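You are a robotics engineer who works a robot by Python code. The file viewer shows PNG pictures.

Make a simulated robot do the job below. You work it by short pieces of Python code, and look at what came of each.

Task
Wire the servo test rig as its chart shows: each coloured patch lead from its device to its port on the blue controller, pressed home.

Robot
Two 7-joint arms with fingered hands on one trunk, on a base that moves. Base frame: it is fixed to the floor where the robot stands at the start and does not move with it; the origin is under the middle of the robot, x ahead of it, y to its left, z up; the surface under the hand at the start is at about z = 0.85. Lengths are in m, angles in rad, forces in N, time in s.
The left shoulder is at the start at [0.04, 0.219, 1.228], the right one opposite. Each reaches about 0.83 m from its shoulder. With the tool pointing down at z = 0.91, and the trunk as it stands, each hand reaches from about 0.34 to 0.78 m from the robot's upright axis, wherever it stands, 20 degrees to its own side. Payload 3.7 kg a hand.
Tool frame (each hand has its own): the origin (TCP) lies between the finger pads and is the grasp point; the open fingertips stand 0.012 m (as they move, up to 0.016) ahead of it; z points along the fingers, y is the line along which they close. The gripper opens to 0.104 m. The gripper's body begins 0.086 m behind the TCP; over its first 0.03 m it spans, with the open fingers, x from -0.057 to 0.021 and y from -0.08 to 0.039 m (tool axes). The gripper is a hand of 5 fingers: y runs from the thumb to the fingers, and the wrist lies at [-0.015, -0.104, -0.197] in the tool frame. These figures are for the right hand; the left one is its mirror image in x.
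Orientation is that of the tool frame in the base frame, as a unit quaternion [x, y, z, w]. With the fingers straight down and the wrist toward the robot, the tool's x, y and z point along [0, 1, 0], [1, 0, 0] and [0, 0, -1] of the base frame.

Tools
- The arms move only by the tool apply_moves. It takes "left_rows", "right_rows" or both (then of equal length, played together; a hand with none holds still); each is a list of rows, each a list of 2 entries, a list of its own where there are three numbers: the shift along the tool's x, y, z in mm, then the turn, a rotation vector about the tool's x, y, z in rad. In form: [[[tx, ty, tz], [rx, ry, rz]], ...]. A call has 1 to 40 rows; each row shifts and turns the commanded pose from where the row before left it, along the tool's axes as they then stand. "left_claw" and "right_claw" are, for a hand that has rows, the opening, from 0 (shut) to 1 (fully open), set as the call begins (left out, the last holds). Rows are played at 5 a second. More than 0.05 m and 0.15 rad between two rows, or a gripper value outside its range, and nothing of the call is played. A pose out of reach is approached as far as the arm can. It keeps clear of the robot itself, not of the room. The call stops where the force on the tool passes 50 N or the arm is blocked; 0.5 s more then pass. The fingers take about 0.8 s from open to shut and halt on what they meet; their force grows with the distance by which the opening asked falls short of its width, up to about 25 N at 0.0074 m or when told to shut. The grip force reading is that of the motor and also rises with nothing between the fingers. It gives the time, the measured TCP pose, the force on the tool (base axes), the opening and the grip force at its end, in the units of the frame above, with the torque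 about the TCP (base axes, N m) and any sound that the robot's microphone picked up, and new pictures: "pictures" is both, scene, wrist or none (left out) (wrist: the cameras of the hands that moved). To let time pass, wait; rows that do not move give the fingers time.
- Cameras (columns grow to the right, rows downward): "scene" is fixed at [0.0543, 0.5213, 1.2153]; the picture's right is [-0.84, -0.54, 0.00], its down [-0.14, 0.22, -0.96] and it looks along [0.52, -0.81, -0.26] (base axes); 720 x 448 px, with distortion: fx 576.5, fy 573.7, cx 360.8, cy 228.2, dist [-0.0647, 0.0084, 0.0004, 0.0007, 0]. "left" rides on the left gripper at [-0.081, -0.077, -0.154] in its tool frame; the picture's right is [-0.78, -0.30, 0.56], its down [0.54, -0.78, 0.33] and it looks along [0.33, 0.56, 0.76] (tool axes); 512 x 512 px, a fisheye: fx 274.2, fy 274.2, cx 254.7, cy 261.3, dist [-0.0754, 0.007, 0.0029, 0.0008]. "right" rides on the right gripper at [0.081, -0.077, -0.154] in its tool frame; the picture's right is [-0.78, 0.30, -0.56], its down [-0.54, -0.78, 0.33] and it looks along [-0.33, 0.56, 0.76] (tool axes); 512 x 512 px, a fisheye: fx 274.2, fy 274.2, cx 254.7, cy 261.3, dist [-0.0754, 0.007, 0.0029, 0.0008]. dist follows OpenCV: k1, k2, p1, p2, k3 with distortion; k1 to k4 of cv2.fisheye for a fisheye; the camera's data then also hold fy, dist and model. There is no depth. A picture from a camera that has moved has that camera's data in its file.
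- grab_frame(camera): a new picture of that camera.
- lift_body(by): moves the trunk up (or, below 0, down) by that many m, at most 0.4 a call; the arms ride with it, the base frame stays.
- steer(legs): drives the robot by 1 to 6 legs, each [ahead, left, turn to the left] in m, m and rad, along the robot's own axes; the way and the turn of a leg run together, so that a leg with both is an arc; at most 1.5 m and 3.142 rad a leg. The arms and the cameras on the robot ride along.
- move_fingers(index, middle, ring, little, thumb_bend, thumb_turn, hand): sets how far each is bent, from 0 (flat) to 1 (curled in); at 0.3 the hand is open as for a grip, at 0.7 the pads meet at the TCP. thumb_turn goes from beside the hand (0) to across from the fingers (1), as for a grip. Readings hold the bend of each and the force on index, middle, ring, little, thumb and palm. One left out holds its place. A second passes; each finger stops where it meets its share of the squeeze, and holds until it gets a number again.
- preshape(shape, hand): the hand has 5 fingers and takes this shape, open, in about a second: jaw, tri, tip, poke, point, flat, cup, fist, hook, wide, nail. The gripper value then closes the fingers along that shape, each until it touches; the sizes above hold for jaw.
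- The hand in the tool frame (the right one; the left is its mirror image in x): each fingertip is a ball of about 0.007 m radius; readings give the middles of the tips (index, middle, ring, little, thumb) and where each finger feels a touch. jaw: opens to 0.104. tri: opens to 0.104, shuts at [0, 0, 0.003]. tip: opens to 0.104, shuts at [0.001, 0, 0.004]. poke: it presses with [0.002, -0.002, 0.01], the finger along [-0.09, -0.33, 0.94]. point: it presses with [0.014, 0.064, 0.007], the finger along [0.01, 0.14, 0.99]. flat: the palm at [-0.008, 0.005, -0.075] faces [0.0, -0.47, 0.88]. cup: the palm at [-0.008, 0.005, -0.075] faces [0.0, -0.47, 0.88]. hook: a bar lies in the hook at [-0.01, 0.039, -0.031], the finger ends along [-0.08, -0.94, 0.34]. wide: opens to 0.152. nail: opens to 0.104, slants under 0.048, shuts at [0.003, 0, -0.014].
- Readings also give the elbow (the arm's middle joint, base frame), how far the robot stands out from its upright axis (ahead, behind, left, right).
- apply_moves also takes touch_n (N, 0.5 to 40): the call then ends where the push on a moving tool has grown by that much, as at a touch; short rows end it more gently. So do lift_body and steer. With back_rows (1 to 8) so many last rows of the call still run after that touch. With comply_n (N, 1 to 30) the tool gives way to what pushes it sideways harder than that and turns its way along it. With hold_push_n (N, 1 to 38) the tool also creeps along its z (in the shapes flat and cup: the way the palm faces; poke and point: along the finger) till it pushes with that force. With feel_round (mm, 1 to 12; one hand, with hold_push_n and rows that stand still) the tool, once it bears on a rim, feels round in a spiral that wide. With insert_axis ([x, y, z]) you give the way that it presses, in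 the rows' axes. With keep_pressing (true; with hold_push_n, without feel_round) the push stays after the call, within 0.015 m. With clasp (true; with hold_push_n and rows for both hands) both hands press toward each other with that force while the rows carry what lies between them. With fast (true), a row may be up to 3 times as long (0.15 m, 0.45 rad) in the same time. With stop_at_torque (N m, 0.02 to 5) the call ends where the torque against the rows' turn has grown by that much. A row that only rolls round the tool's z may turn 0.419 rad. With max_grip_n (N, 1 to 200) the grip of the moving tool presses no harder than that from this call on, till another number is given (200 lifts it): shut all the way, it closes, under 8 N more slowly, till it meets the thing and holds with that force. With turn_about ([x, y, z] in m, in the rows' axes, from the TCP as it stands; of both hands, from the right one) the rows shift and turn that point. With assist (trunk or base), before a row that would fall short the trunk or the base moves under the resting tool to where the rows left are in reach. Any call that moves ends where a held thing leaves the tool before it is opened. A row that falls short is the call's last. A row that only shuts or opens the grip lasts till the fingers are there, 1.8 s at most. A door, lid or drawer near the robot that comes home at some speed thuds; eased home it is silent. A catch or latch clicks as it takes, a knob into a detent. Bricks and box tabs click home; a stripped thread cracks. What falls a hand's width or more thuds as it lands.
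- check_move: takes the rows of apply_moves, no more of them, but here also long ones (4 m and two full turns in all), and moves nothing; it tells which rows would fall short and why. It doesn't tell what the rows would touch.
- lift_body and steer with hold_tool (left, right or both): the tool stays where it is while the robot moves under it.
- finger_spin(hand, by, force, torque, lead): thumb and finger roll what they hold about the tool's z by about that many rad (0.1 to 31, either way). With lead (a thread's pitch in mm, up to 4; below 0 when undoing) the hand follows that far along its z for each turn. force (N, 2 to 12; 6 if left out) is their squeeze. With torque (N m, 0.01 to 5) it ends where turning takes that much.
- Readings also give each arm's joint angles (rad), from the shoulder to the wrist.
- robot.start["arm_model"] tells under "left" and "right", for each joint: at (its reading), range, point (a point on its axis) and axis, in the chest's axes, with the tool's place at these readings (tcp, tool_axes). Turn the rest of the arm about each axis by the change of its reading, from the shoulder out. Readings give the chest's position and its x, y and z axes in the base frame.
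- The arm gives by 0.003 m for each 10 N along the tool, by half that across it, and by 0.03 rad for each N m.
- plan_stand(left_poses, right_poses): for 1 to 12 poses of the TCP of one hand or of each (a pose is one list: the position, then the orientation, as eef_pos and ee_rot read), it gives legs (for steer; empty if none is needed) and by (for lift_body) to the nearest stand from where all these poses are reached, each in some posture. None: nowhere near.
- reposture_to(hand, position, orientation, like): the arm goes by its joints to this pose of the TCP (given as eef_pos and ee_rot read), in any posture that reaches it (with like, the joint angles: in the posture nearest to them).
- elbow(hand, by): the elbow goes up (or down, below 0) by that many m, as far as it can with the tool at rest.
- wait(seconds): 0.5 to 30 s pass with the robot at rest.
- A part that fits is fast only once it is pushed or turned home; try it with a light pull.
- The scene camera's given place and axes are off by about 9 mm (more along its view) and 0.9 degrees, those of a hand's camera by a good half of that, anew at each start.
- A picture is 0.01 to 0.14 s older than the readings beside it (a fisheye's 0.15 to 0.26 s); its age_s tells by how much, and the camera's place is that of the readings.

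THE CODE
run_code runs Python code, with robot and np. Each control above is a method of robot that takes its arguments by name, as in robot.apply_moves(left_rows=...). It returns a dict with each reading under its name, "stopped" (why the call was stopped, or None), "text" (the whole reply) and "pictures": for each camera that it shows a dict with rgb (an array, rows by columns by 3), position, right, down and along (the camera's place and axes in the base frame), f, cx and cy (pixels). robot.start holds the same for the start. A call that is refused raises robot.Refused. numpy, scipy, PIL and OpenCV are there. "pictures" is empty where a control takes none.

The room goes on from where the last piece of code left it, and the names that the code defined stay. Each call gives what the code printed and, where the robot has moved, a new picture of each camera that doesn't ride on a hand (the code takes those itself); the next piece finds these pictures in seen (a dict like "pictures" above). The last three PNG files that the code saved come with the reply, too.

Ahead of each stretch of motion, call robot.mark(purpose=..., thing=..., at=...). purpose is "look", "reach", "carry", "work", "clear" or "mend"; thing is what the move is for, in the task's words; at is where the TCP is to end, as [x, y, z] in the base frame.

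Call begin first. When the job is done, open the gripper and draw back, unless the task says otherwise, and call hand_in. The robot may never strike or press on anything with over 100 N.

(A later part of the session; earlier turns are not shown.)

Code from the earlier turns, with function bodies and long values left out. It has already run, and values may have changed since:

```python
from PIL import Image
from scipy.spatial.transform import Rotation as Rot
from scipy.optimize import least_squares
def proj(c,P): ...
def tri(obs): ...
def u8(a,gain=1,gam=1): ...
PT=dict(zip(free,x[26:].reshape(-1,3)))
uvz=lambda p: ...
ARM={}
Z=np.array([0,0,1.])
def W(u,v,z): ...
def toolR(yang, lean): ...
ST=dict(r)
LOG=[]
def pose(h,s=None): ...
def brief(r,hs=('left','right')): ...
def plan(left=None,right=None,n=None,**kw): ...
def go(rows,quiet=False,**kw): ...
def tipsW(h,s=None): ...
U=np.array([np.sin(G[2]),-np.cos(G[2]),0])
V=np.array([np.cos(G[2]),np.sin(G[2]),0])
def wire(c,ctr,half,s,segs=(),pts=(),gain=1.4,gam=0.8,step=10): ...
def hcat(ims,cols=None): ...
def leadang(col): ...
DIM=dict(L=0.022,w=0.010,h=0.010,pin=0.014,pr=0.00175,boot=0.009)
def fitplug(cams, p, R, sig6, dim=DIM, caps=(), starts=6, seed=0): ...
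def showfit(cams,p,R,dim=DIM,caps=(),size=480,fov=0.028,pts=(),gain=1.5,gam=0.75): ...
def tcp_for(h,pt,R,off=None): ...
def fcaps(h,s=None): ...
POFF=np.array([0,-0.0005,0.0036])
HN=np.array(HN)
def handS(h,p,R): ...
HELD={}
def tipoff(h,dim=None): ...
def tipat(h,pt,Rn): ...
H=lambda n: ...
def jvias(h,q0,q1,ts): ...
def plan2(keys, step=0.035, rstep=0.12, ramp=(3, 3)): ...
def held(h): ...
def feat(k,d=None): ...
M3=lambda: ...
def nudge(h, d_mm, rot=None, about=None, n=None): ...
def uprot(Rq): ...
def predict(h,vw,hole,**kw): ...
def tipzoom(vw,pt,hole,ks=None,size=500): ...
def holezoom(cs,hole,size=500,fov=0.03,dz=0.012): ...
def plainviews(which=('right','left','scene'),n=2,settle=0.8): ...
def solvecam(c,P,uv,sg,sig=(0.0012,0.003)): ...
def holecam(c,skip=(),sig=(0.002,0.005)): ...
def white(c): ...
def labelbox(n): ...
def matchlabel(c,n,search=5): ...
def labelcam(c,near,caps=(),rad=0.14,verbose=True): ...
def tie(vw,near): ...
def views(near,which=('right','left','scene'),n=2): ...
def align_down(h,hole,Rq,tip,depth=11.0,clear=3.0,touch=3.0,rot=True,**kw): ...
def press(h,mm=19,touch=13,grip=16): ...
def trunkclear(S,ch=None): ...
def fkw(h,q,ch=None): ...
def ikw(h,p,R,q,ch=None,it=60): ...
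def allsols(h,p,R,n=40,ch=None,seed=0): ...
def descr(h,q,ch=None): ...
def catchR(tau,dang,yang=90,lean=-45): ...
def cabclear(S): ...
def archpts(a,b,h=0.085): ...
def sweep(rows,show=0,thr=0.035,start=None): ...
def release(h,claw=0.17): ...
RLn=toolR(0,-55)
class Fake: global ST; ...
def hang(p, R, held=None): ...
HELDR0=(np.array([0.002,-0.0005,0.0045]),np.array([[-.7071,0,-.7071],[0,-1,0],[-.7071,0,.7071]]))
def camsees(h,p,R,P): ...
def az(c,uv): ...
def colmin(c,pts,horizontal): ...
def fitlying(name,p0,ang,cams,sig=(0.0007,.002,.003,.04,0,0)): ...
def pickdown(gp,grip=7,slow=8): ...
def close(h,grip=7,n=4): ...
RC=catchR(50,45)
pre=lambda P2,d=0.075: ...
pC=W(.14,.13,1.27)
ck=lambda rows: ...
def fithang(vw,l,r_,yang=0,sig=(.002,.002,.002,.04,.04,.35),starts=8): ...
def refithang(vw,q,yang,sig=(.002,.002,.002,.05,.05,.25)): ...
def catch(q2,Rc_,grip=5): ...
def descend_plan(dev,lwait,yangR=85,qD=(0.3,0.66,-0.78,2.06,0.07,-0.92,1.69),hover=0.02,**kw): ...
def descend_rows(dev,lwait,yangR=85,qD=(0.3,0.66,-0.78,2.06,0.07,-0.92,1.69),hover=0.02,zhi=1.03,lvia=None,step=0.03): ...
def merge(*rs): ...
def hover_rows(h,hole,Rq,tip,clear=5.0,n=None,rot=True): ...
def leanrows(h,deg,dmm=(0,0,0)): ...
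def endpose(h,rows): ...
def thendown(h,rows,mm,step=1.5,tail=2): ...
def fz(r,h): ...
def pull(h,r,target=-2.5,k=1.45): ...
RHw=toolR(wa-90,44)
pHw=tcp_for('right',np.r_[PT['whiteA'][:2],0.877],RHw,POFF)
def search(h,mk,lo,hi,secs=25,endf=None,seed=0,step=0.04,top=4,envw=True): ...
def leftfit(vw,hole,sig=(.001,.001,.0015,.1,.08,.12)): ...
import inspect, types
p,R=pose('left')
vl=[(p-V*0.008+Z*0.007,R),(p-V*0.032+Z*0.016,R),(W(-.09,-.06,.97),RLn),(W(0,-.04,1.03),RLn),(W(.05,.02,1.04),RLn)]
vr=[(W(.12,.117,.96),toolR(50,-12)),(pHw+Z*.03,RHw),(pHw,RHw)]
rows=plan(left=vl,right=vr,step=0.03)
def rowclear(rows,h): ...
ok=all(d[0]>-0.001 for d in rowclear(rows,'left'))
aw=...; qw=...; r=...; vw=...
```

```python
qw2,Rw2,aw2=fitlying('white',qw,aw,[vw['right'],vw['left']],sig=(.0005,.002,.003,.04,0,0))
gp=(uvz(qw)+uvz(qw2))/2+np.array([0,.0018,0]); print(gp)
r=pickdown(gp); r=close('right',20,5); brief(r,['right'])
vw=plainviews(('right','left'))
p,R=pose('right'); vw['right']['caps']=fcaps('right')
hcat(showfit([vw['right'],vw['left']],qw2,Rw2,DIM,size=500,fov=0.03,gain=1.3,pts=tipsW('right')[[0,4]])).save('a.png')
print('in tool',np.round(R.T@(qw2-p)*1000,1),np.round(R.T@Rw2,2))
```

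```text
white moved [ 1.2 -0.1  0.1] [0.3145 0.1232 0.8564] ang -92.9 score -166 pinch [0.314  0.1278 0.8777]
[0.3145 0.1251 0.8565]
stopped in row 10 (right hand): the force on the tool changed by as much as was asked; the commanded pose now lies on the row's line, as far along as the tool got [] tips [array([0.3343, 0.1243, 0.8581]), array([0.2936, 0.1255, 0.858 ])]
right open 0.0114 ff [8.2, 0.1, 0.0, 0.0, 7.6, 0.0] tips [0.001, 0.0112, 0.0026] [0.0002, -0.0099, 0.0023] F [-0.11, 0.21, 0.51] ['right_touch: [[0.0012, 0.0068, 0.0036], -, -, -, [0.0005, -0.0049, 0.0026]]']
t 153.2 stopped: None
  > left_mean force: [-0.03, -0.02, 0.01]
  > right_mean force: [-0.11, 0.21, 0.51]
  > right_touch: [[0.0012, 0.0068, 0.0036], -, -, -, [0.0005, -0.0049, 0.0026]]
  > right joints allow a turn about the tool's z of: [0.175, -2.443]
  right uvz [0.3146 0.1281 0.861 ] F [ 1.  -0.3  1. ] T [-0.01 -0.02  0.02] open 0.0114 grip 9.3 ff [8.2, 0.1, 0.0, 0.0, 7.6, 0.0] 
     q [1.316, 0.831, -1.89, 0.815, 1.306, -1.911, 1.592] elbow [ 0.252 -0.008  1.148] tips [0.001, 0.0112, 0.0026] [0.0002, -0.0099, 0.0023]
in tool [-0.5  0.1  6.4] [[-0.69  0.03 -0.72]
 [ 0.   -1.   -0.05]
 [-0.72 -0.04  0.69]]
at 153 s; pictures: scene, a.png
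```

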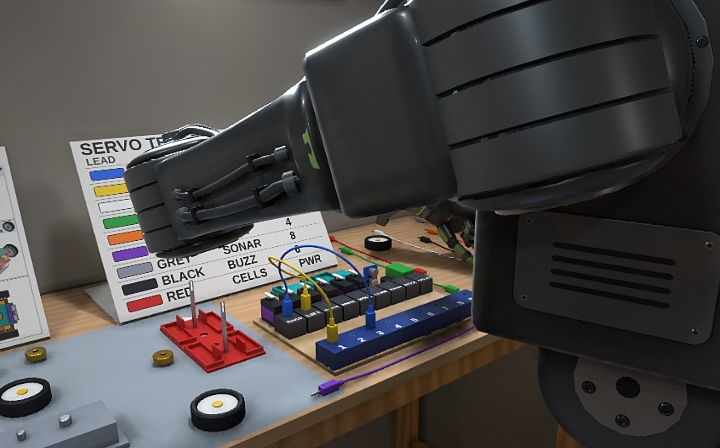

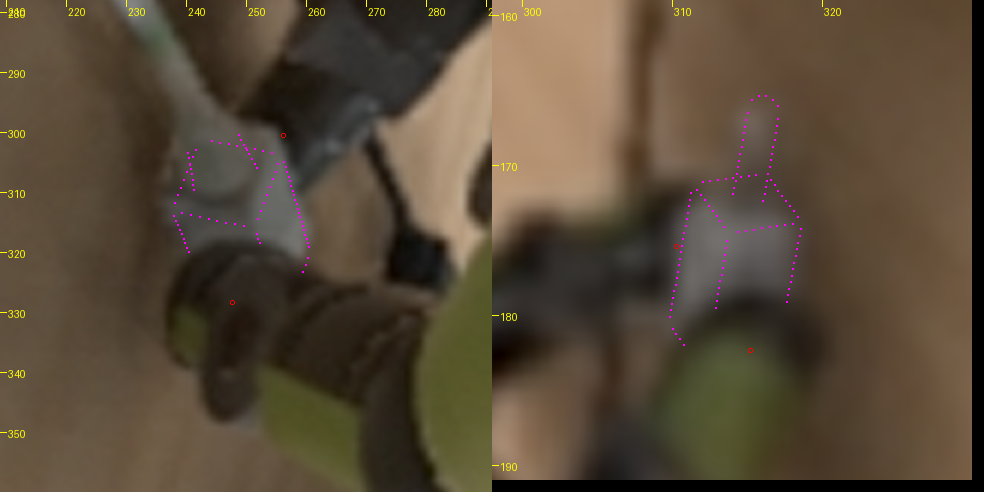

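```python
CD=DIM; p,R=pose('right'); HELD['right']=(np.array([0.0005,0.0005,0.006]),R.T@Rw2)
print(uvz(pC),np.round(M3()@RC,2))
def mk(x): return [(p+Z*.035,R),(W(x[0],x[1],1.04),toolR(x[2],x[3])),(W(x[4],x[5],1.19),toolR(x[6],x[7])),(pC,RC)]
x=search('right',mk,[.29,.11,-10,20,.24,.11,20,0],[.35,.22,45,60,.33,.2,80,50],secs=30,step=.03,endf=lambda q:-np.abs(q-np.array([.3,.66,-.78,2.06,.07,-.92,1.69])).sum()*0.3)
P2,ya=hang(pC,RC); print(uvz(P2),ya,uvz(pre(P2)))
pl0,Rl0=pose('left'); pe=pre(P2)
vl=[(pl0+(pe-pl0)*t,RLn) for t in(.02,.2,.6,1)]
rows=plan2(dict(right=mk(x),left=vl),step=.03,ramp=(3,5)); st=sweep(rows,show=4); print(ck(rows))
```

```text
[0.14 0.13 1.27] [[-0.96 -0.18 -0.2 ]
 [-0.26  0.82  0.51]
 [ 0.07  0.54 -0.84]]
  sc -4.75 [ 0.32   0.199 33.456 20.     0.24   0.2   68.43   0.   ] margin 0.03 rows 23 dq 0.10 [ 2.28  1.65 -1.56  2.24  1.27 -1.17  0.73]
  sc -4.75 [ 0.31   0.21  33.434 20.     0.24   0.2   68.047  0.   ] margin 0.03 rows 23 dq 0.10 [ 2.29  1.65 -1.56  2.24  1.27 -1.17  0.73]
  sc -4.76 [ 0.317  0.191 34.46  20.     0.24   0.2   69.704  0.   ] margin 0.03 rows 23 dq 0.12 [ 2.29  1.65 -1.56  2.24  1.27 -1.17  0.73]
  sc -4.76 [ 0.316  0.182 34.487 20.     0.24   0.2   68.993  2.263] margin 0.03 rows 23 dq 0.14 [ 2.29  1.65 -1.56  2.24  1.27 -1.17  0.73]
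[0.0931 0.0872 1.034 ] -9.27540010925482e-10 [0.0674 0.0145 1.0435]
   0 True sep 0.333 [ 1.32  0.83 -1.89  0.8   1.3  -1.92  1.58] [ 1.26 -0.14 -1.53  1.93  0.35 -1.17 -0.05]
   4 True sep 0.309 [ 1.62  0.97 -1.98  1.11  1.24 -1.96  1.57] [ 1.26 -0.15 -1.53  1.93  0.35 -1.18 -0.05]
   8 True sep 0.322 [ 1.87  1.17 -1.95  1.45  1.03 -1.79  1.39] [ 1.26 -0.15 -1.53  1.92  0.35 -1.18 -0.05]
   12 True sep 0.305 [ 2.09  1.33 -1.8   1.67  1.1  -1.7   1.08] [ 1.26 -0.16 -1.53  1.92  0.35 -1.18 -0.05]
   16 True sep 0.293 [ 2.21  1.38 -1.67  1.79  1.26 -1.56  0.87] [ 1.26 -0.18 -1.53  1.91  0.35 -1.19 -0.05]
   20 True sep 0.276 [ 2.27  1.55 -1.58  2.11  1.27 -1.31  0.78] [ 1.26 -0.19 -1.53  1.9   0.35 -1.19 -0.05]
   24 True sep 0.264 [ 2.29  1.65 -1.57  2.24  1.27 -1.17  0.73] [ 1.26 -0.2  -1.53  1.89  0.35 -1.2  -0.04]
  rows 25 near: [(0.009, 'r:table', 'index', 0)]
  end right [ 2.29  1.65 -1.57  2.24  1.27 -1.17  0.73] elbow [ 0.41 -0.19  1.21] min margin 0.03
  end left [ 1.26 -0.2  -1.53  1.89  0.35 -1.2  -0.04] elbow [-0.32 -0.1   1.12] min margin 0.21
  sep [0.33 0.31 0.32 0.32 0.3  0.3  0.29 0.27 0.26]
every row is in reach
at 153 s; pictures: scene
```

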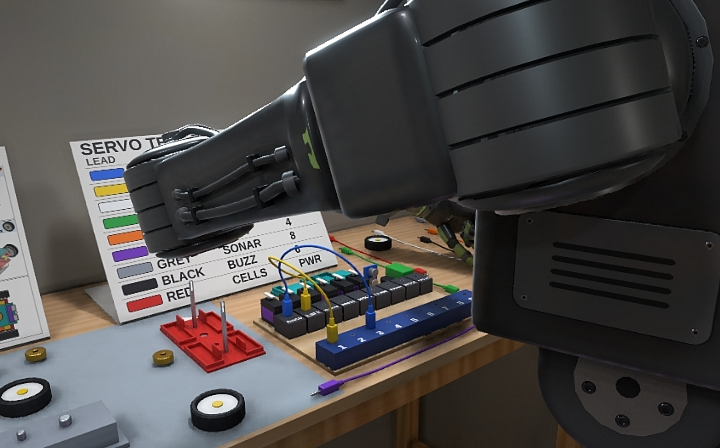

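```python
print(np.round(ARM['right']['rng'].T,2))
for l in LOG:
    if l['right_eef_pos'][2]>1.2: print(l['time'],np.round(uvz(np.array(l['right_eef_pos'])),3),l['right_joint angles'])
st2={h:list(v) for h,v in st.items()}
pl_=tcp_for('left',P2,RLn,POFF); st2['left']=[pl_,RLn,ikw('left',pl_,RLn,st['left'][2])[0]]
with Fake(st2):
    lw=H('D3')+U*-0.06; lw=W(uvz(lw)[0],-0.025,0.95)
    rows2=descend_rows('D3',lw)
    sweep(rows2,show=3)
```

```text
[[-1.15 -0.4  -2.57  0.03 -2.86 -2.01 -3.  ]
 [ 2.97  2.57  2.57  2.51  2.86  2.01  3.  ]]
21.3 [0.14  0.159 1.31 ] [0.195, 2.555, -0.213, 1.859, 0.169, 0.637, 1.098]
24.9 [0.14  0.159 1.31 ] [0.195, 2.557, -0.213, 1.862, 0.169, 0.635, 1.098]
25.5 [0.14  0.159 1.31 ] [0.195, 2.557, -0.213, 1.862, 0.169, 0.635, 1.098]
26.0 [0.14  0.159 1.31 ] [0.195, 2.557, -0.213, 1.862, 0.169, 0.635, 1.098]
26.5 [0.14  0.159 1.31 ] [0.195, 2.557, -0.213, 1.862, 0.169, 0.635, 1.098]
27.1 [0.14  0.159 1.31 ] [0.195, 2.557, -0.213, 1.862, 0.169, 0.635, 1.098]
28.1 [0.14  0.159 1.31 ] [0.195, 2.557, -0.213, 1.862, 0.169, 0.635, 1.098]
30.2 [0.14  0.159 1.31 ] [0.195, 2.557, -0.213, 1.862, 0.169, 0.635, 1.098]
88.0 [0.144 0.129 1.27 ] [0.918, 1.878, -0.375, 2.253, 1.353, -0.852, 0.829]
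89.2 [0.144 0.129 1.269] [0.916, 1.88, -0.375, 2.251, 1.353, -0.852, 0.829]
91.2 [0.144 0.129 1.269] [0.916, 1.88, -0.375, 2.251, 1.353, -0.852, 0.829]
93.7 [0.143 0.129 1.27 ] [0.908, 1.887, -0.365, 2.251, 1.36, -0.848, 0.829]
95.1 [0.144 0.129 1.27 ] [0.908, 1.887, -0.365, 2.251, 1.36, -0.848, 0.829]
97.6 [0.144 0.129 1.269] [0.908, 1.887, -0.365, 2.251, 1.36, -0.846, 0.827]
qT [ 0.21  1.03 -0.61  2.21  0.33 -0.76  1.75] True qH [ 0.42  1.19 -0.53  2.34  0.66 -0.9   1.72] True
   0 True sep 0.237 [ 2.28  1.64 -1.58  2.25  1.26 -1.16  0.76] [ 1.29 -0.26 -1.51  1.59  0.42 -0.98 -0.15]
   3 True sep 0.196 [ 2.19  1.54 -1.68  2.27  1.12 -1.09  0.99] [ 1.28 -0.18 -1.5   1.73  0.4  -1.02 -0.12]
   6 True sep 0.162 [ 2.05  1.43 -1.79  2.29  0.96 -0.94  1.31] [ 1.25  0.03 -1.5   2.01  0.36 -1.07 -0.08]
   9 True sep 0.151 [ 1.87  1.36 -1.87  2.32  0.75 -0.79  1.71] [ 1.2   0.28 -1.51  2.28  0.31 -1.07 -0.06]
   12 True sep 0.159 [ 1.65  1.34 -1.91  2.34  0.46 -0.69  2.19] [ 1.14  0.51 -1.53  2.44  0.24 -1.   -0.07]
   15 True sep 0.156 [ 1.38  1.23 -1.92  2.25  0.03 -0.68  2.49] [ 1.05  0.55 -1.58  2.4   0.13 -0.93 -0.08]
   17 True sep 0.159 [ 1.31  1.2  -1.92  2.21 -0.07 -0.68  2.55] [ 1.03  0.55 -1.59  2.39  0.09 -0.9  -0.08]
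  rows 18 near: [(0.026, 'r:lead', 'yellow', 'thumb', 17), (0.028, 'l:lead', 'yellow', 'thumb', 17)]
  end right [ 1.31  1.2  -1.92  2.21 -0.07 -0.68  2.55] elbow [ 0.34 -0.08  1.17] min margin 0.17
  end left [ 1.03  0.55 -1.59  2.39  0.09 -0.9  -0.08] elbow [-0.53 -0.22  1.07] min margin 0.07
  sep [0.24 0.2  0.16 0.15 0.16 0.16]
at 153 s; pictures: none, as the robot has not moved
```

```python
robot.mark(purpose='carry',thing='white lead',at=[float(x) for x in pC])
r=go(rows,left_claw=0.3)
vw=plainviews(settle=1.5)
ims=[wire(vw[k],P2,60,4,pts=[P2],gain=1.3) for k in('left','right')]+[wire(vw['scene'],P2,60,4,pts=[P2],gain=1.3)]
hcat(ims).save('a.png'); hcat([Image.fromarray(u8(vw[k]['rgb'])) for k in('left','right')]).save('b.png')
```

```text
t 158.7 stopped: None
  > right_touch: [[0.0013, 0.0075, 0.0032], -, -, -, [0.001, -0.0038, 0.0023]]
  > left joints allow a turn about the tool's z of: [1.047, -0.873]
  > right joints allow a turn about the tool's z of: [2.269, -3.491]
  right uvz [0.1408 0.1299 1.2719] F [ 0.7  0.4 -0.8] T [ 0.03 -0.01 -0.01] open 0.0091 grip 8.7 ff [6.9, 0.1, 0.1, 0.0, 6.9, 0.1] 
     q [2.203, 1.635, -1.459, 2.238, 1.29, -1.18, 0.738] elbow [ 0.409 -0.19   1.21 ] tips [0.001, 0.011, 0.0043] [0.0018, -0.0107, 0.0032]
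  left uvz [0.0681 0.0142 1.0435] F [ 0.5  0.6 -0.6] T [-0.03 -0.01 -0.04] open 0.0266 grip 0.0 ff [0.0, 0.0, 0.0, 0.0, 0.1, 0.1] 
     q [1.264, -0.194, -1.52, 1.904, 0.356, -1.208, -0.044] elbow [-0.322 -0.103  1.115] tips [-0.0011, 0.0227, 0.0048] [-0.0002, -0.0242, 0.0037]
at 161 s; pictures: scene, a.png, b.png
```

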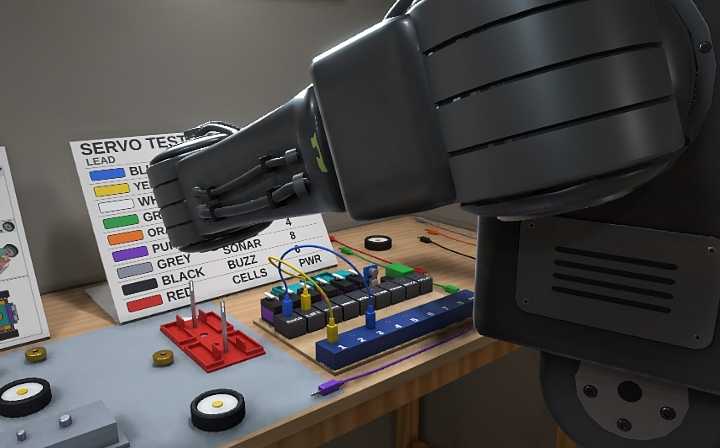

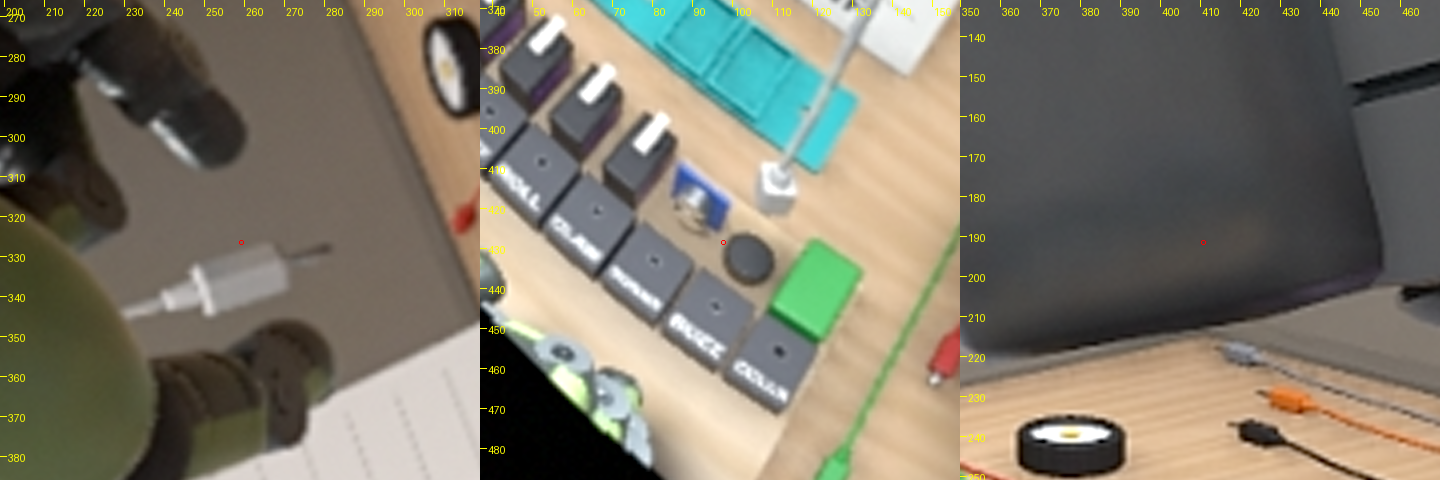

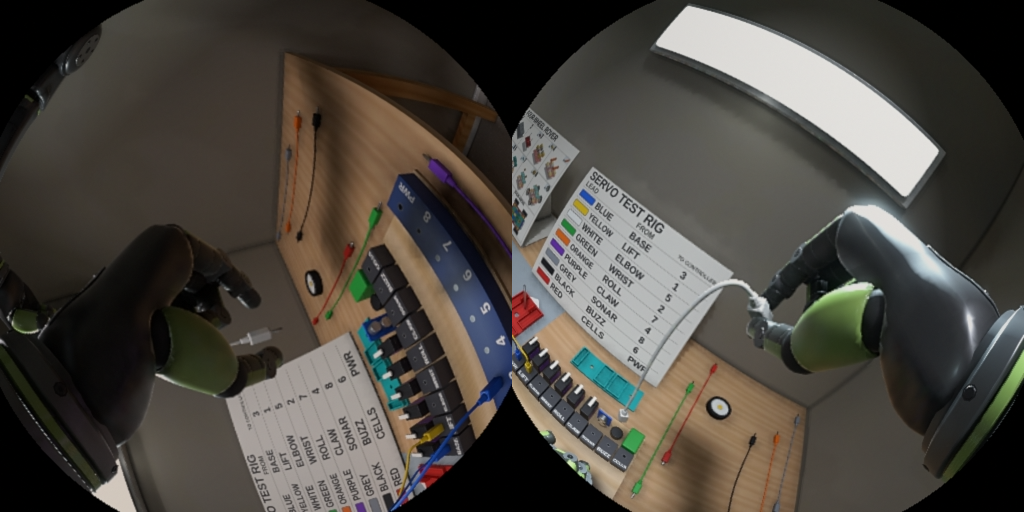

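```python
vw=plainviews(('left','right'),settle=0.5)
q,Rq,ya=fithang(vw,(259.5,335.5),(111,415),yang=0)
```

```text
tri [0.0957 0.1175 1.0332] [array([-0.1, -0.8]), array([-0.4, -0.6])] fit [0.095  0.1157 1.0346] axis [ 0.04 -0.03 -1.  ] yang 11 score -117
at 161 s; pictures: a.png
```

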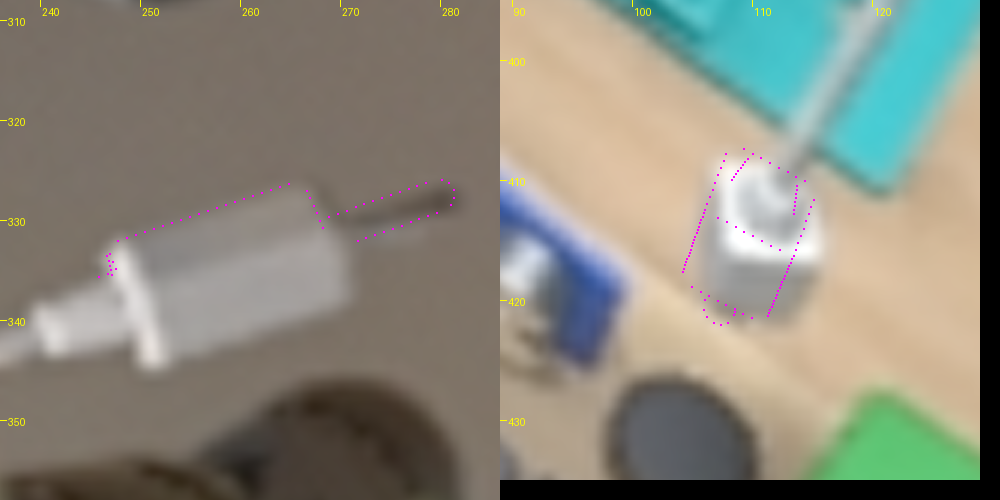

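```python
for k in vw: vw[k]['caps']=[]
q,Rq,ya=fithang(vw,(259.5,335.5),(111,415),yang=30)
```

```text
tri [0.0957 0.1175 1.0332] [array([-0.1, -0.8]), array([-0.4, -0.6])] fit [0.0951 0.1164 1.0346] axis [ 0.04 -0.04 -1.  ] yang 35 score -181
at 161 s; pictures: a.png
```

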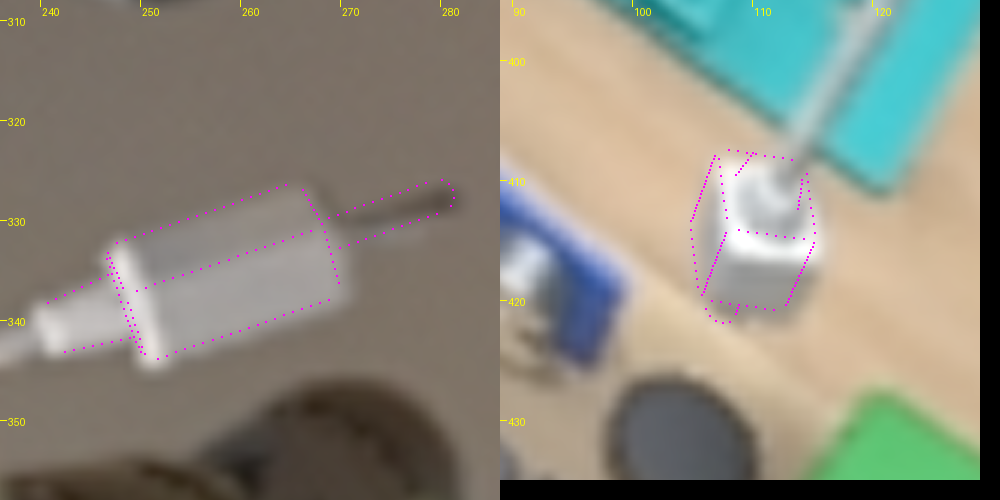

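```python
q=(q+W(.0957,.1175,1.0332))/2
for yg in(35,25,-55,-45):
    RLc=toolR(yg,-55); app=RLc[:,2].copy(); app[2]=0; app/=np.linalg.norm(app)
    rows=plan(left=[(tcp_for('left',q-app*.05+Z*.004,RLc,POFF),RLc),(tcp_for('left',q+Z*.002,RLc,POFF),RLc)],step=.02)
    print(yg); sweep(rows); print(ck(rows))
pr,Rr=held('right'); vw['right']['caps']=fcaps('right')
hcat(showfit([vw['right']],pr,Rr,DIM,size=700,fov=0.03,gain=1.0,pts=tipsW('right')[[0,4]])).save('a.png')
```

```text
35
   3 False sep 0.250 [ 1.64 -0.37 -1.76  1.65  0.56 -1.34  0.51]
   4 False sep 0.246 [ 1.63 -0.37 -1.76  1.6   0.64 -1.57  0.63]
   5 False sep 0.242 [ 1.52 -0.37 -1.71  1.56  0.65 -1.84  0.69]
   6 False sep 0.238 [ 1.51 -0.37 -1.71  1.48  0.65 -1.86  0.73]
   7 False sep 0.236 [ 1.52 -0.37 -1.71  1.45  0.65 -1.85  0.7 ]
   8 False sep 0.237 [ 1.57 -0.37 -1.75  1.41  0.65 -1.72  0.66]
   9 False sep 0.238 [ 1.59 -0.37 -1.76  1.39  0.65 -1.64  0.64]
   10 False sep 0.238 [ 1.6  -0.37 -1.77  1.38  0.65 -1.61  0.63]
  rows 11 near: [(0.028, 'LR', 'wrist/arm', 4)]
  end left [ 1.6  -0.37 -1.77  1.38  0.65 -1.61  0.63] elbow [-0.27 -0.09  1.21] min margin 0.03
left hand would fall short: row 4, 5, 6, 7 (row 4: joint 2 at its end (1 is at the shoulder); short by 0.009 m and 0.07 rad; no clear posture reaches the last pose from here; it does with the base -0.071 m ahead and -0.071 to the left; it does with the tool turned by [-0.279, -0.087, -0.436] rad about the base axes; with assist the robot looks for a place from which the rows are in reach)
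25
   3 False sep 0.249 [ 1.64 -0.37 -1.77  1.65  0.55 -1.27  0.48]
   4 False sep 0.244 [ 1.64 -0.37 -1.78  1.57  0.63 -1.47  0.58]
   5 False sep 0.239 [ 1.62 -0.37 -1.77  1.51  0.64 -1.54  0.61]
   6 False sep 0.237 [ 1.64 -0.37 -1.79  1.45  0.64 -1.46  0.58]
   7 False sep 0.237 [ 1.66 -0.37 -1.81  1.42  0.64 -1.37  0.56]
   8 False sep 0.238 [ 1.67 -0.37 -1.82  1.4   0.64 -1.32  0.54]
   9 False sep 0.238 [ 1.67 -0.37 -1.82  1.39  0.64 -1.3   0.53]
  rows 10 near: []
  end left [ 1.67 -0.37 -1.82  1.39  0.64 -1.3   0.53] elbow [-0.27 -0.09  1.23] min margin 0.03
left hand would fall short: row 4, 5, 6 (row 4: joint 2 at its end (1 is at the shoulder); short by 0.007 m and 0.035 rad; no clear posture reaches the last pose from here; it does with the base -0.071 m ahead and -0.071 to the left; it does with the tool turned by [-0.14, -0.017, -0.209] rad about the base axes; with assist the robot looks for a place from which the rows are in reach)
-55
  rows 14 near: []
  end left [ 1.36 -0.27 -1.38  0.91  2.19 -0.98 -2.29] elbow [-0.3  -0.09  1.15] min margin 0.13
every row is in reach
-45
  rows 12 near: []
  end left [ 1.38 -0.19 -1.46  1.12  2.07 -0.73 -2.02] elbow [-0.33 -0.09  1.15] min margin 0.21
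every row is in reach
at 161 s; pictures: scene, a.png
```

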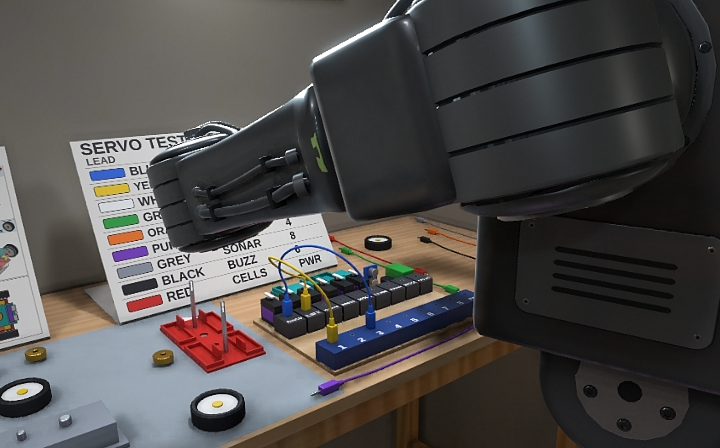

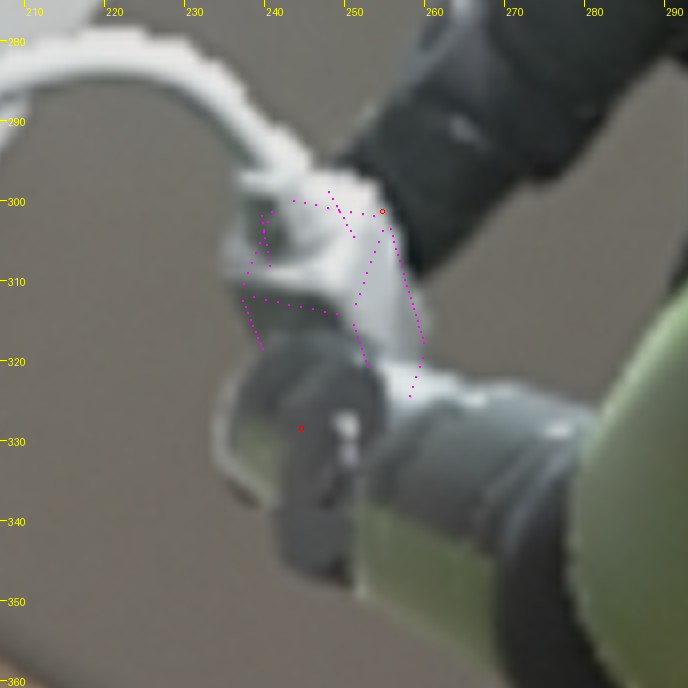

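```python
RLc=toolR(-53,-55); app=RLc[:,2].copy(); app[2]=0; app/=np.linalg.norm(app)
pe=tcp_for('left',q-app*.018+Z*.003,RLc,POFF)
rows=plan(left=[(tcp_for('left',q-app*.05+Z*.005,toolR(-45,-55),POFF),toolR(-45,-55)),(pe,RLc)],step=.02,rstep=.13,ramp=(2,3))
sweep(rows); print(ck(rows))
# clearance of the hand from the hanging plug and its lead on the way
p_,R_=pose('left'); line=q+np.outer(np.linspace(-.026,.2,60),Z); cl=[]
for t,rv in rows['left_rows']:
    p_=p_+R_@np.array(t)/1000; R_=R_@Rot.from_rotvec(rv).as_matrix(); S=handS('left',p_,R_); cl.append((np.linalg.norm(S[:,None,:3]-line[None],axis=2)-S[:,3:4]).min())
print(np.round(cl,3))
if min(cl)>0.008:
    robot.mark(purpose='reach',thing='free plug of the white lead',at=[float(x) for x in tcp_for('left',q,RLc,POFF)])
    r=go(rows); vw=plainviews(('left','right'))
    for k in vw: vw[k]['caps']=fcaps('left') if k=='left' else []
    q2,Rq2,ya2=refithang(vw,q,-55)
```

```text
rows 11 near: []
  end left [ 1.35 -0.18 -1.4   1.07  2.14 -0.9  -2.19] elbow [-0.33 -0.09  1.15] min margin 0.22
every row is in reach
[0.09  0.086 0.079 0.072 0.065 0.057 0.049 0.038 0.025 0.018 0.014]
t 163.4 stopped: None
  > right_touch: [[0.0016, 0.0076, 0.0032], -, -, -, [0.0004, -0.0045, 0.0035]]
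  > left joints allow a turn about the tool's z of: [1.571, -2.793]
  left uvz [0.0799 0.1028 1.0401] F [-0.5 -0.3  0.8] T [-0.    0.01  0.02] open 0.0269 grip 0.0 ff [0.1, 0.0, 0.1, 0.0, 0.1, 0.0] 
     q [1.4, -0.169, -1.468, 1.089, 2.239, -0.86, -2.222] elbow [-0.335 -0.092  1.161] tips [-0.0011, 0.0227, 0.0048] [-0.0002, -0.0242, 0.0037]
fit [0.0917 0.1125 1.0328] axis [-0.04 -0.02 -1.  ] yang -38 score -204 pinch [0.0814 0.1067 1.0367]
at 164 s; pictures: scene, a.png
```

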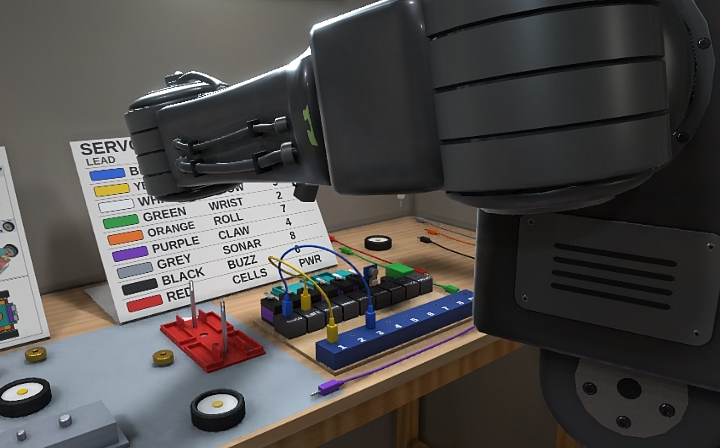

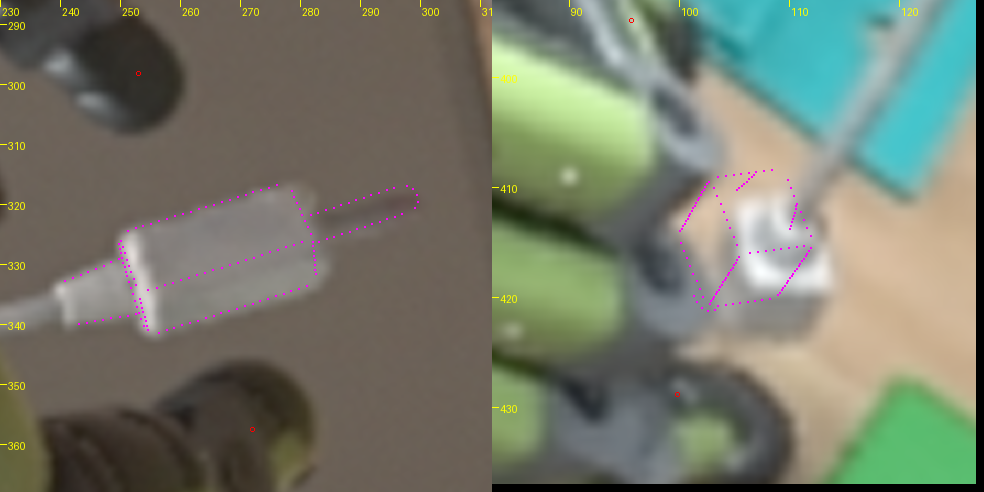

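```python
vw=plainviews(('left','right','scene'))
for k in vw: vw[k]['caps']=[]
P_,e=tri([(vw['left'],(267,330)),(vw['right'],(109,417.5))]); print(uvz(P_),e,uvz(pose('right')[0]))
q2,Rq2,ya2=refithang(vw,P_,-48,sig=(.001,.001,.001,.04,.04,.15))
hcat(showfit([vw['left'],vw['right'],vw['scene']],q2,Rq2,CD,size=500,fov=0.03,gain=1.2,pts=tipsW('left')[[0,4]])).save('a.png')
```

```text
[0.0963 0.1135 1.0315] [array([ 0.1, -1.3]), array([ 0.2, -0.6])] [0.1431 0.1295 1.2711]
fit [0.0965 0.1138 1.0317] axis [ 0.05  0.   -1.  ] yang -40 score -195 pinch [0.0814 0.1067 1.0367]
at 164 s; pictures: a.png
```

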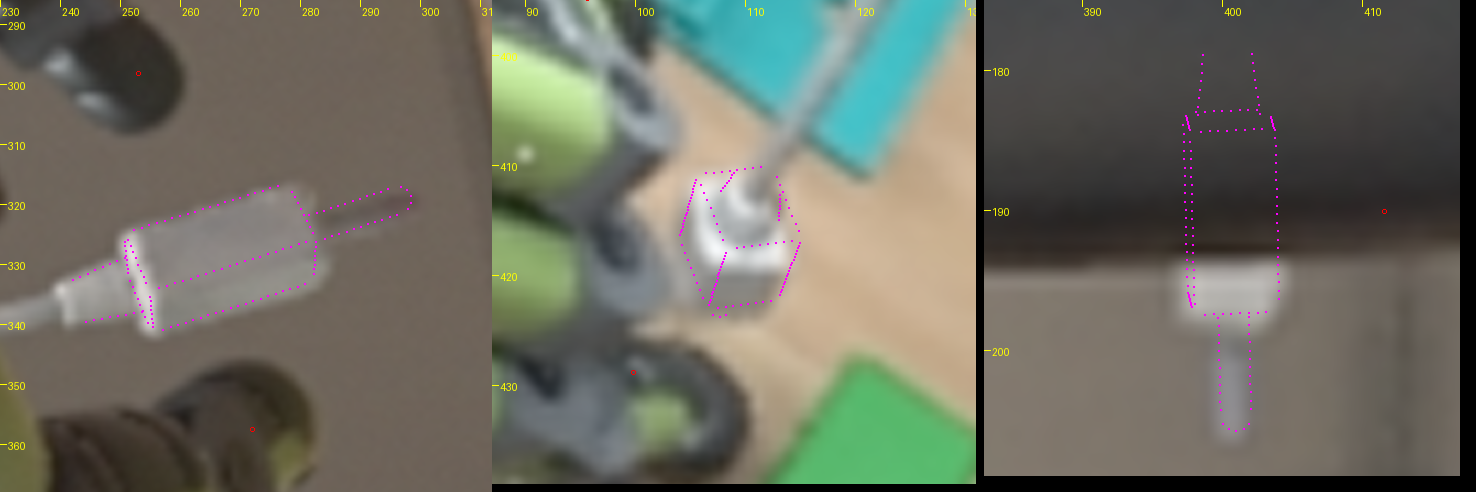

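```python
RLc=toolR(-43,-55)
catch(W(.0961,.1137,1.0312),RLc)
brief(ST,['left','right'])
```

```text
left open 0.0042 ff [5.8, 0.1, 0.0, 0.0, 5.7, 0.0] tips [-0.0013, 0.009, 0.0051] [0.0, -0.0132, 0.0029] F [-0.22, 0.09, 0.01] ['left_touch: [[-0.0009, 0.0041, 0.0048], -, -, -, [-0.0006, -0.0068, 0.0031]]']
left holds [-2.6 -1.2  5.3] [-0.84 -0.17  0.51] y [-0.13  0.99  0.11] score -117
t 167.1 stopped: None
  > left_mean force: [-0.22, 0.09, 0.01]
  > left_touch: [[-0.0009, 0.0041, 0.0048], -, -, -, [-0.0006, -0.0068, 0.0031]]
  > right_mean force: [-0.03, -0.03, -0.25]
  > right_touch: [[0.001, 0.007, 0.0031], -, -, -, [-0.0005, -0.0041, 0.0035]]
  > left joints allow a turn about the tool's z of: [0.873, -2.443]
  left uvz [0.0957 0.1093 1.0365] F [-0.3 -0.9 -0.2] T [-0.02  0.    0.  ] open 0.0042 grip 4.8 ff [5.8, 0.1, 0.0, 0.0, 5.7, 0.0] 
     q [1.459, -0.168, -1.585, 1.203, 2.157, -0.585, -1.972] elbow [-0.337 -0.092  1.176] tips [-0.0013, 0.009, 0.0051] [0.0, -0.0132, 0.0029]
  right uvz [0.1431 0.1295 1.2719] F [ 1.1 -0.7 -1. ] T [ 0.    0.   -0.01] open 0.01 grip 9.7 ff [7.5, 0.0, 0.0, 0.1, 7.6, 0.0] 
     q [2.211, 1.639, -1.468, 2.239, 1.292, -1.18, 0.737] elbow [ 0.406 -0.192  1.207] tips [0.001, 0.011, 0.0043] [-0.0001, -0.0099, 0.0017]
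at 167 s; pictures: scene, a.png
```

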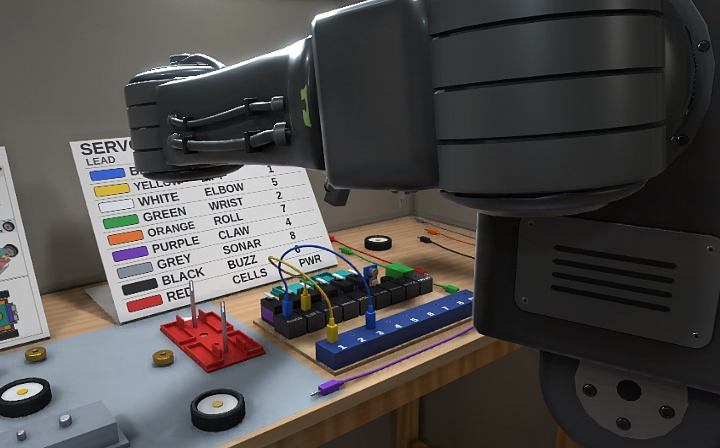

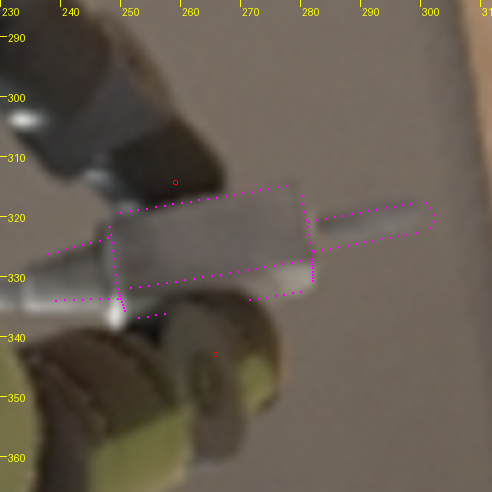

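```python
def ownfit(h,sig=(.001,.001,.002,.12,.08,.1)):
    c=plainviews((h,))[h]; c['caps']=fcaps(h); p,R=pose(h); p0,R0_=held(h)
    q,Rq,e,s=fitplug([c],p0,R0_,sig,CD,starts=8); HELD[h]=(R.T@(q-p),R.T@Rq)
    print(h,'holds',np.round(HELD[h][0]*1000,1),np.round(HELD[h][1][:,2],2),'y',np.round(HELD[h][1][:,1],2),'score %.0f'%s)
    return showfit([c],q,Rq,CD,size=600,fov=0.03,gain=1.0,pts=tipsW(h)[[0,4]])
hcat(ownfit('right')).save('a.png')
for lw in(W(-.12,-.025,.95),W(-.105,-.03,.95),W(-.09,-.03,.955)):
    rows=descend_rows('D3',lw); st=sweep(rows); print(ck(rows))
    print('left cam sees',camsees('left',*st['left'][:2],H('D3')),camsees('left',*st['left'][:2],H('D3')+Z*.02))
```

```text
right holds [1.9 1.5 4.3] [-0.79 -0.15  0.6 ] y [ 0.11 -0.99 -0.1 ] score -117
qT [ 0.06  0.99 -0.53  2.19  0.09 -0.58  1.86] True qH [ 0.25  1.21 -0.48  2.36  0.41 -0.72  1.87] True
  rows 19 near: [(0.027, 'l:lead', 'yellow', 'thumb', 18), (0.027, 'r:lead', 'yellow', 'thumb', 17), (0.031, 'r:horn', 'little', 18), (0.034, 'r:servo', 'little', 18)]
  end right [ 1.14  1.21 -1.84  2.19 -0.44 -0.68  2.79] elbow [ 0.35 -0.09  1.15] min margin 0.15
  end left [ 1.96  0.02 -2.54  2.38  2.66  1.19 -1.78] elbow [-0.4  -0.11  1.32] min margin 0.03
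  sep [0.24 0.2  0.16 0.15 0.16 0.15 0.16]
every row is in reach
left cam sees [336. 302.] [321. 305.]
qT [ 0.06  0.99 -0.53  2.19  0.09 -0.58  1.86] True qH [ 0.25  1.21 -0.48  2.36  0.41 -0.72  1.87] True
  rows 19 near: [(0.027, 'r:lead', 'yellow', 'thumb', 17), (0.031, 'r:horn', 'little', 18), (0.033, 'l:lead', 'yellow', 'thumb', 18), (0.034, 'r:servo', 'little', 18)]
  end right [ 1.14  1.21 -1.84  2.19 -0.44 -0.68  2.79] elbow [ 0.35 -0.09  1.15] min margin 0.15
  end left [ 1.99 -0.09 -2.54  2.38  2.72  1.25 -1.72] elbow [-0.36 -0.11  1.32] min margin 0.03
  sep [0.24 0.2  0.16 0.15 0.16 0.15 0.16]
every row is in reach
left cam sees [338. 314.] [323. 317.]
qT [ 0.06  0.99 -0.53  2.19  0.09 -0.58  1.86] True qH [ 0.25  1.21 -0.48  2.36  0.41 -0.72  1.87] True
   12 False sep 0.151 [ 1.54  1.4  -1.82  2.36  0.23 -0.64  2.28] [ 2.41 -0.37 -2.5   2.4   2.83  1.24 -1.29]
   13 False sep 0.149 [ 1.43  1.37 -1.82  2.35  0.04 -0.63  2.48] [ 2.36 -0.37 -2.53  2.42  2.83  1.3  -1.32]
   14 False sep 0.147 [ 1.34  1.33 -1.83  2.32 -0.12 -0.64  2.61] [ 2.32 -0.37 -2.54  2.41  2.83  1.31 -1.34]
   15 False sep 0.148 [ 1.25  1.28 -1.84  2.27 -0.26 -0.66  2.69] [ 2.28 -0.37 -2.54  2.4   2.83  1.31 -1.37]
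  rows 19 near: [(0.027, 'r:lead', 'yellow', 'thumb', 17), (0.031, 'r:horn', 'little', 18), (0.034, 'r:servo', 'little', 18)]
  end right [ 1.14  1.21 -1.84  2.19 -0.44 -0.68  2.79] elbow [ 0.35 -0.09  1.15] min margin 0.15
  end left [ 2.08 -0.22 -2.54  2.37  2.78  1.3  -1.6 ] elbow [-0.32 -0.12  1.35] min margin 0.03
  sep [0.24 0.2  0.16 0.15 0.15 0.15 0.15]
every row is in reach
left cam sees [345. 324.] [330. 327.]
at 167 s; pictures: scene, a.png
```

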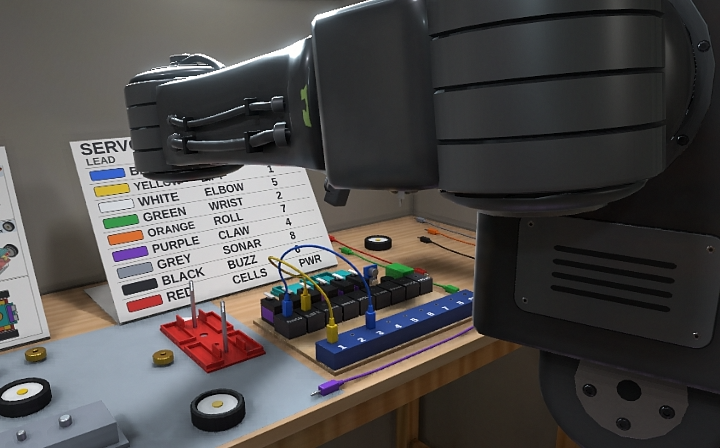

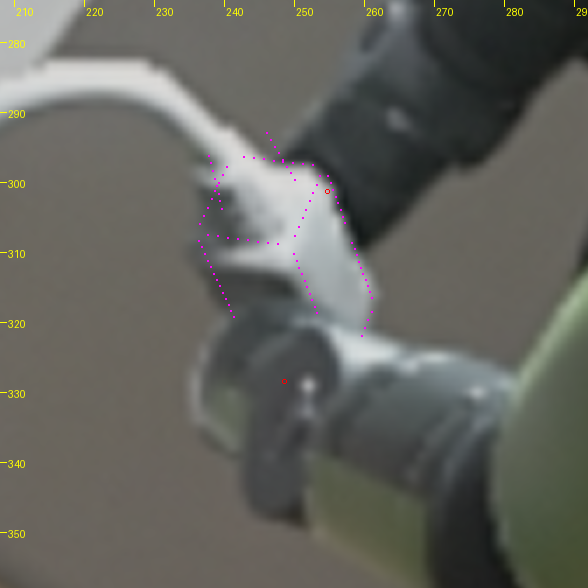

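```python
def cornerfit(h,c,pts,init,sig=(.001,.001,.002,.12,.08,.1)):
    p,R=pose(h); p0,R0_=p+R@init[0],R@init[1]; sig=np.array(sig)
    ps=lambda x:(p0+R0_@(x*sig)[:3],R0_@Rot.from_rotvec((x*sig)[3:]).as_matrix())
    def res(x):
        q,Rq=ps(x); return np.r_[np.concatenate([(proj(c,q+Rq@feat(a[0]))-a[1])/.6 for a in pts]),x]
    so=least_squares(res,np.zeros(6),loss='soft_l1'); q,Rq=ps(so.x); HELD[h]=(R.T@(q-p),R.T@Rq)
    print(np.round(res(so.x)[:-6]*.6,1),h,'holds',np.round(HELD[h][0]*1000,1),np.round(HELD[h][1][:,2],2),'y',np.round(HELD[h][1][:,1],2))
    return showfit([c],q,Rq,CD,size=600,fov=0.03,gain=1.0,pts=tipsW(h)[[0,4]])
c=plainviews(('right',))['right']
hcat(cornerfit('right',c,[((-1,-1,-1),(238,298)),((1,-1,-1),(254,299)),((1,1,-1),(249.5,313.5)),((-1,1,-1),(236,311)),((1,-1,1),(261,317)),('boot',(239.5,299))],(np.array([.001,.0012,.005]),HELDR0[1]))).save('a.png')
def descend2(dev,lwait,yangR=85,qD=None,qL=(1.03,.55,-1.59,2.39,.09,-.9,-.08),hover=0.02,zhi=1.03,step=0.03,RLw=None,lean=-45):
    q0=np.array(ST['right_joint angles']); pT,RT=tipat('right',H(dev)+Z*hover,toolR(yangR,lean)); pHi=pT.copy(); pHi[2]=zhi; pHi+=U*0.015+V*0.005
    qT,ok=ikw('right',pT,RT,qD if qD is not None else (0.3,0.66,-0.78,2.06,0.07,-0.92,1.69)); qH,ok2=ikw('right',pHi,RT,qT)
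    vj=jvias('right',q0,qH,[.25,.5,.75])
    pL,RLu=tipat('left',lwait,RLn) if RLw is None else (lwait-RLw@tipoff('left'),RLw); lHi=pL.copy(); lHi[2]=max(zhi-0.005,pL[2]+.01); lHi+=U*.005
    qLT,ok3=ikw('left',pL,RLu,qL); qLH,ok4=ikw('left',lHi,RLu,qLT)
    vl=jvias('left',np.array(ST['left_joint angles']),qLH,[.25,.5,.75]); print(ok,ok2,ok3,ok4,'left vias',[np.round(uvz(v[0]),3) for v in vl],'right',[np.round(uvz(v[0]),3) for v in vj])
    return plan2(dict(right=vj+[(pHi,RT),(pT,RT)],left=vl+[(lHi,RLu),(pL,RLu)]),step=step,rstep=0.11)
rows=descend2('D3',W(-.11,-.03,.95),qD=(1.3,1.2,-1.9,2.2,-.1,-.7,2.55)); st=sweep(rows,show=2); print(ck(rows))
print('left cam sees',camsees('left',*st['left'][:2],H('D3')),camsees('left',*st['left'][:2],H('D3')+Z*.02))
```

```text
[ 1.9  0.8 -0.6  1.4 -0.2 -0.3 -0.4  0.2  0.  -1.   0.8 -0.8] right holds [1.8 0.8 4.6] [-0.77  0.    0.63] y [-0.02 -1.   -0.02]
True True True True left vias [array([0.037, 0.058, 0.977]), array([-0.02 ,  0.026,  0.952]), array([-0.066,  0.   ,  0.967])] right [array([0.097, 0.16 , 1.223]), array([0.049, 0.171, 1.164]), array([0.   , 0.156, 1.097])]
   0 True sep 0.244 [ 2.2   1.64 -1.48  2.24  1.28 -1.16  0.75] [ 1.46 -0.16 -1.6   1.22  2.15 -0.58 -1.96]
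   2 True sep 0.259 [ 2.16  1.61 -1.53  2.24  1.21 -1.11  0.88] [ 1.5  -0.1  -1.7   1.34  2.11 -0.52 -1.84]
   4 True sep 0.273 [ 2.08  1.56 -1.61  2.26  1.07 -1.02  1.15] [ 1.63 -0.03 -1.89  1.54  2.03 -0.39 -1.59]
   6 True sep 0.270 [ 1.98  1.51 -1.71  2.28  0.91 -0.91  1.44] [ 2.03 -0.18 -2.34  1.78  1.95  0.13 -1.09]
   8 True sep 0.238 [ 1.87  1.46 -1.79  2.29  0.75 -0.81  1.72] [ 2.27 -0.35 -2.54  2.01  2.43  0.54 -1.27]
   10 True sep 0.202 [ 1.77  1.42 -1.84  2.3   0.64 -0.71  1.94] [ 2.27 -0.29 -2.54  2.21  2.7   0.82 -1.48]
   12 True sep 0.168 [ 1.68  1.39 -1.86  2.32  0.57 -0.65  2.11] [ 2.28 -0.21 -2.52  2.39  2.77  1.11 -1.5 ]
   14 True sep 0.154 [ 1.51  1.32 -1.89  2.29  0.31 -0.58  2.36] [ 2.21 -0.17 -2.54  2.45  2.76  1.28 -1.53]
   16 True sep 0.157 [ 1.33  1.25 -1.87  2.22  0.01 -0.6   2.56] [ 2.07 -0.09 -2.54  2.41  2.72  1.25 -1.67]
   18 True sep 0.158 [ 1.25  1.22 -1.86  2.18 -0.1  -0.59  2.63] [ 1.98 -0.06 -2.54  2.39  2.7   1.24 -1.74]
  rows 19 near: [(-0.004, 'l:lead', 'blue', 'thumb', 8), (0.027, 'r:lead', 'yellow', 'thumb', 17), (0.029, 'r:horn', 'little', 18), (0.033, 'r:servo', 'little', 18)]
  end right [ 1.25  1.22 -1.86  2.18 -0.1  -0.59  2.63] elbow [ 0.35 -0.08  1.16] min margin 0.19
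  end left [ 1.98 -0.06 -2.54  2.39  2.7   1.24 -1.74] elbow [-0.37 -0.11  1.32] min margin 0.03
  sep [0.24 0.27 0.27 0.22 0.17 0.16 0.16]
every row is in reach
left cam sees [337. 311.] [322. 314.]
at 167 s; pictures: scene, a.png
```

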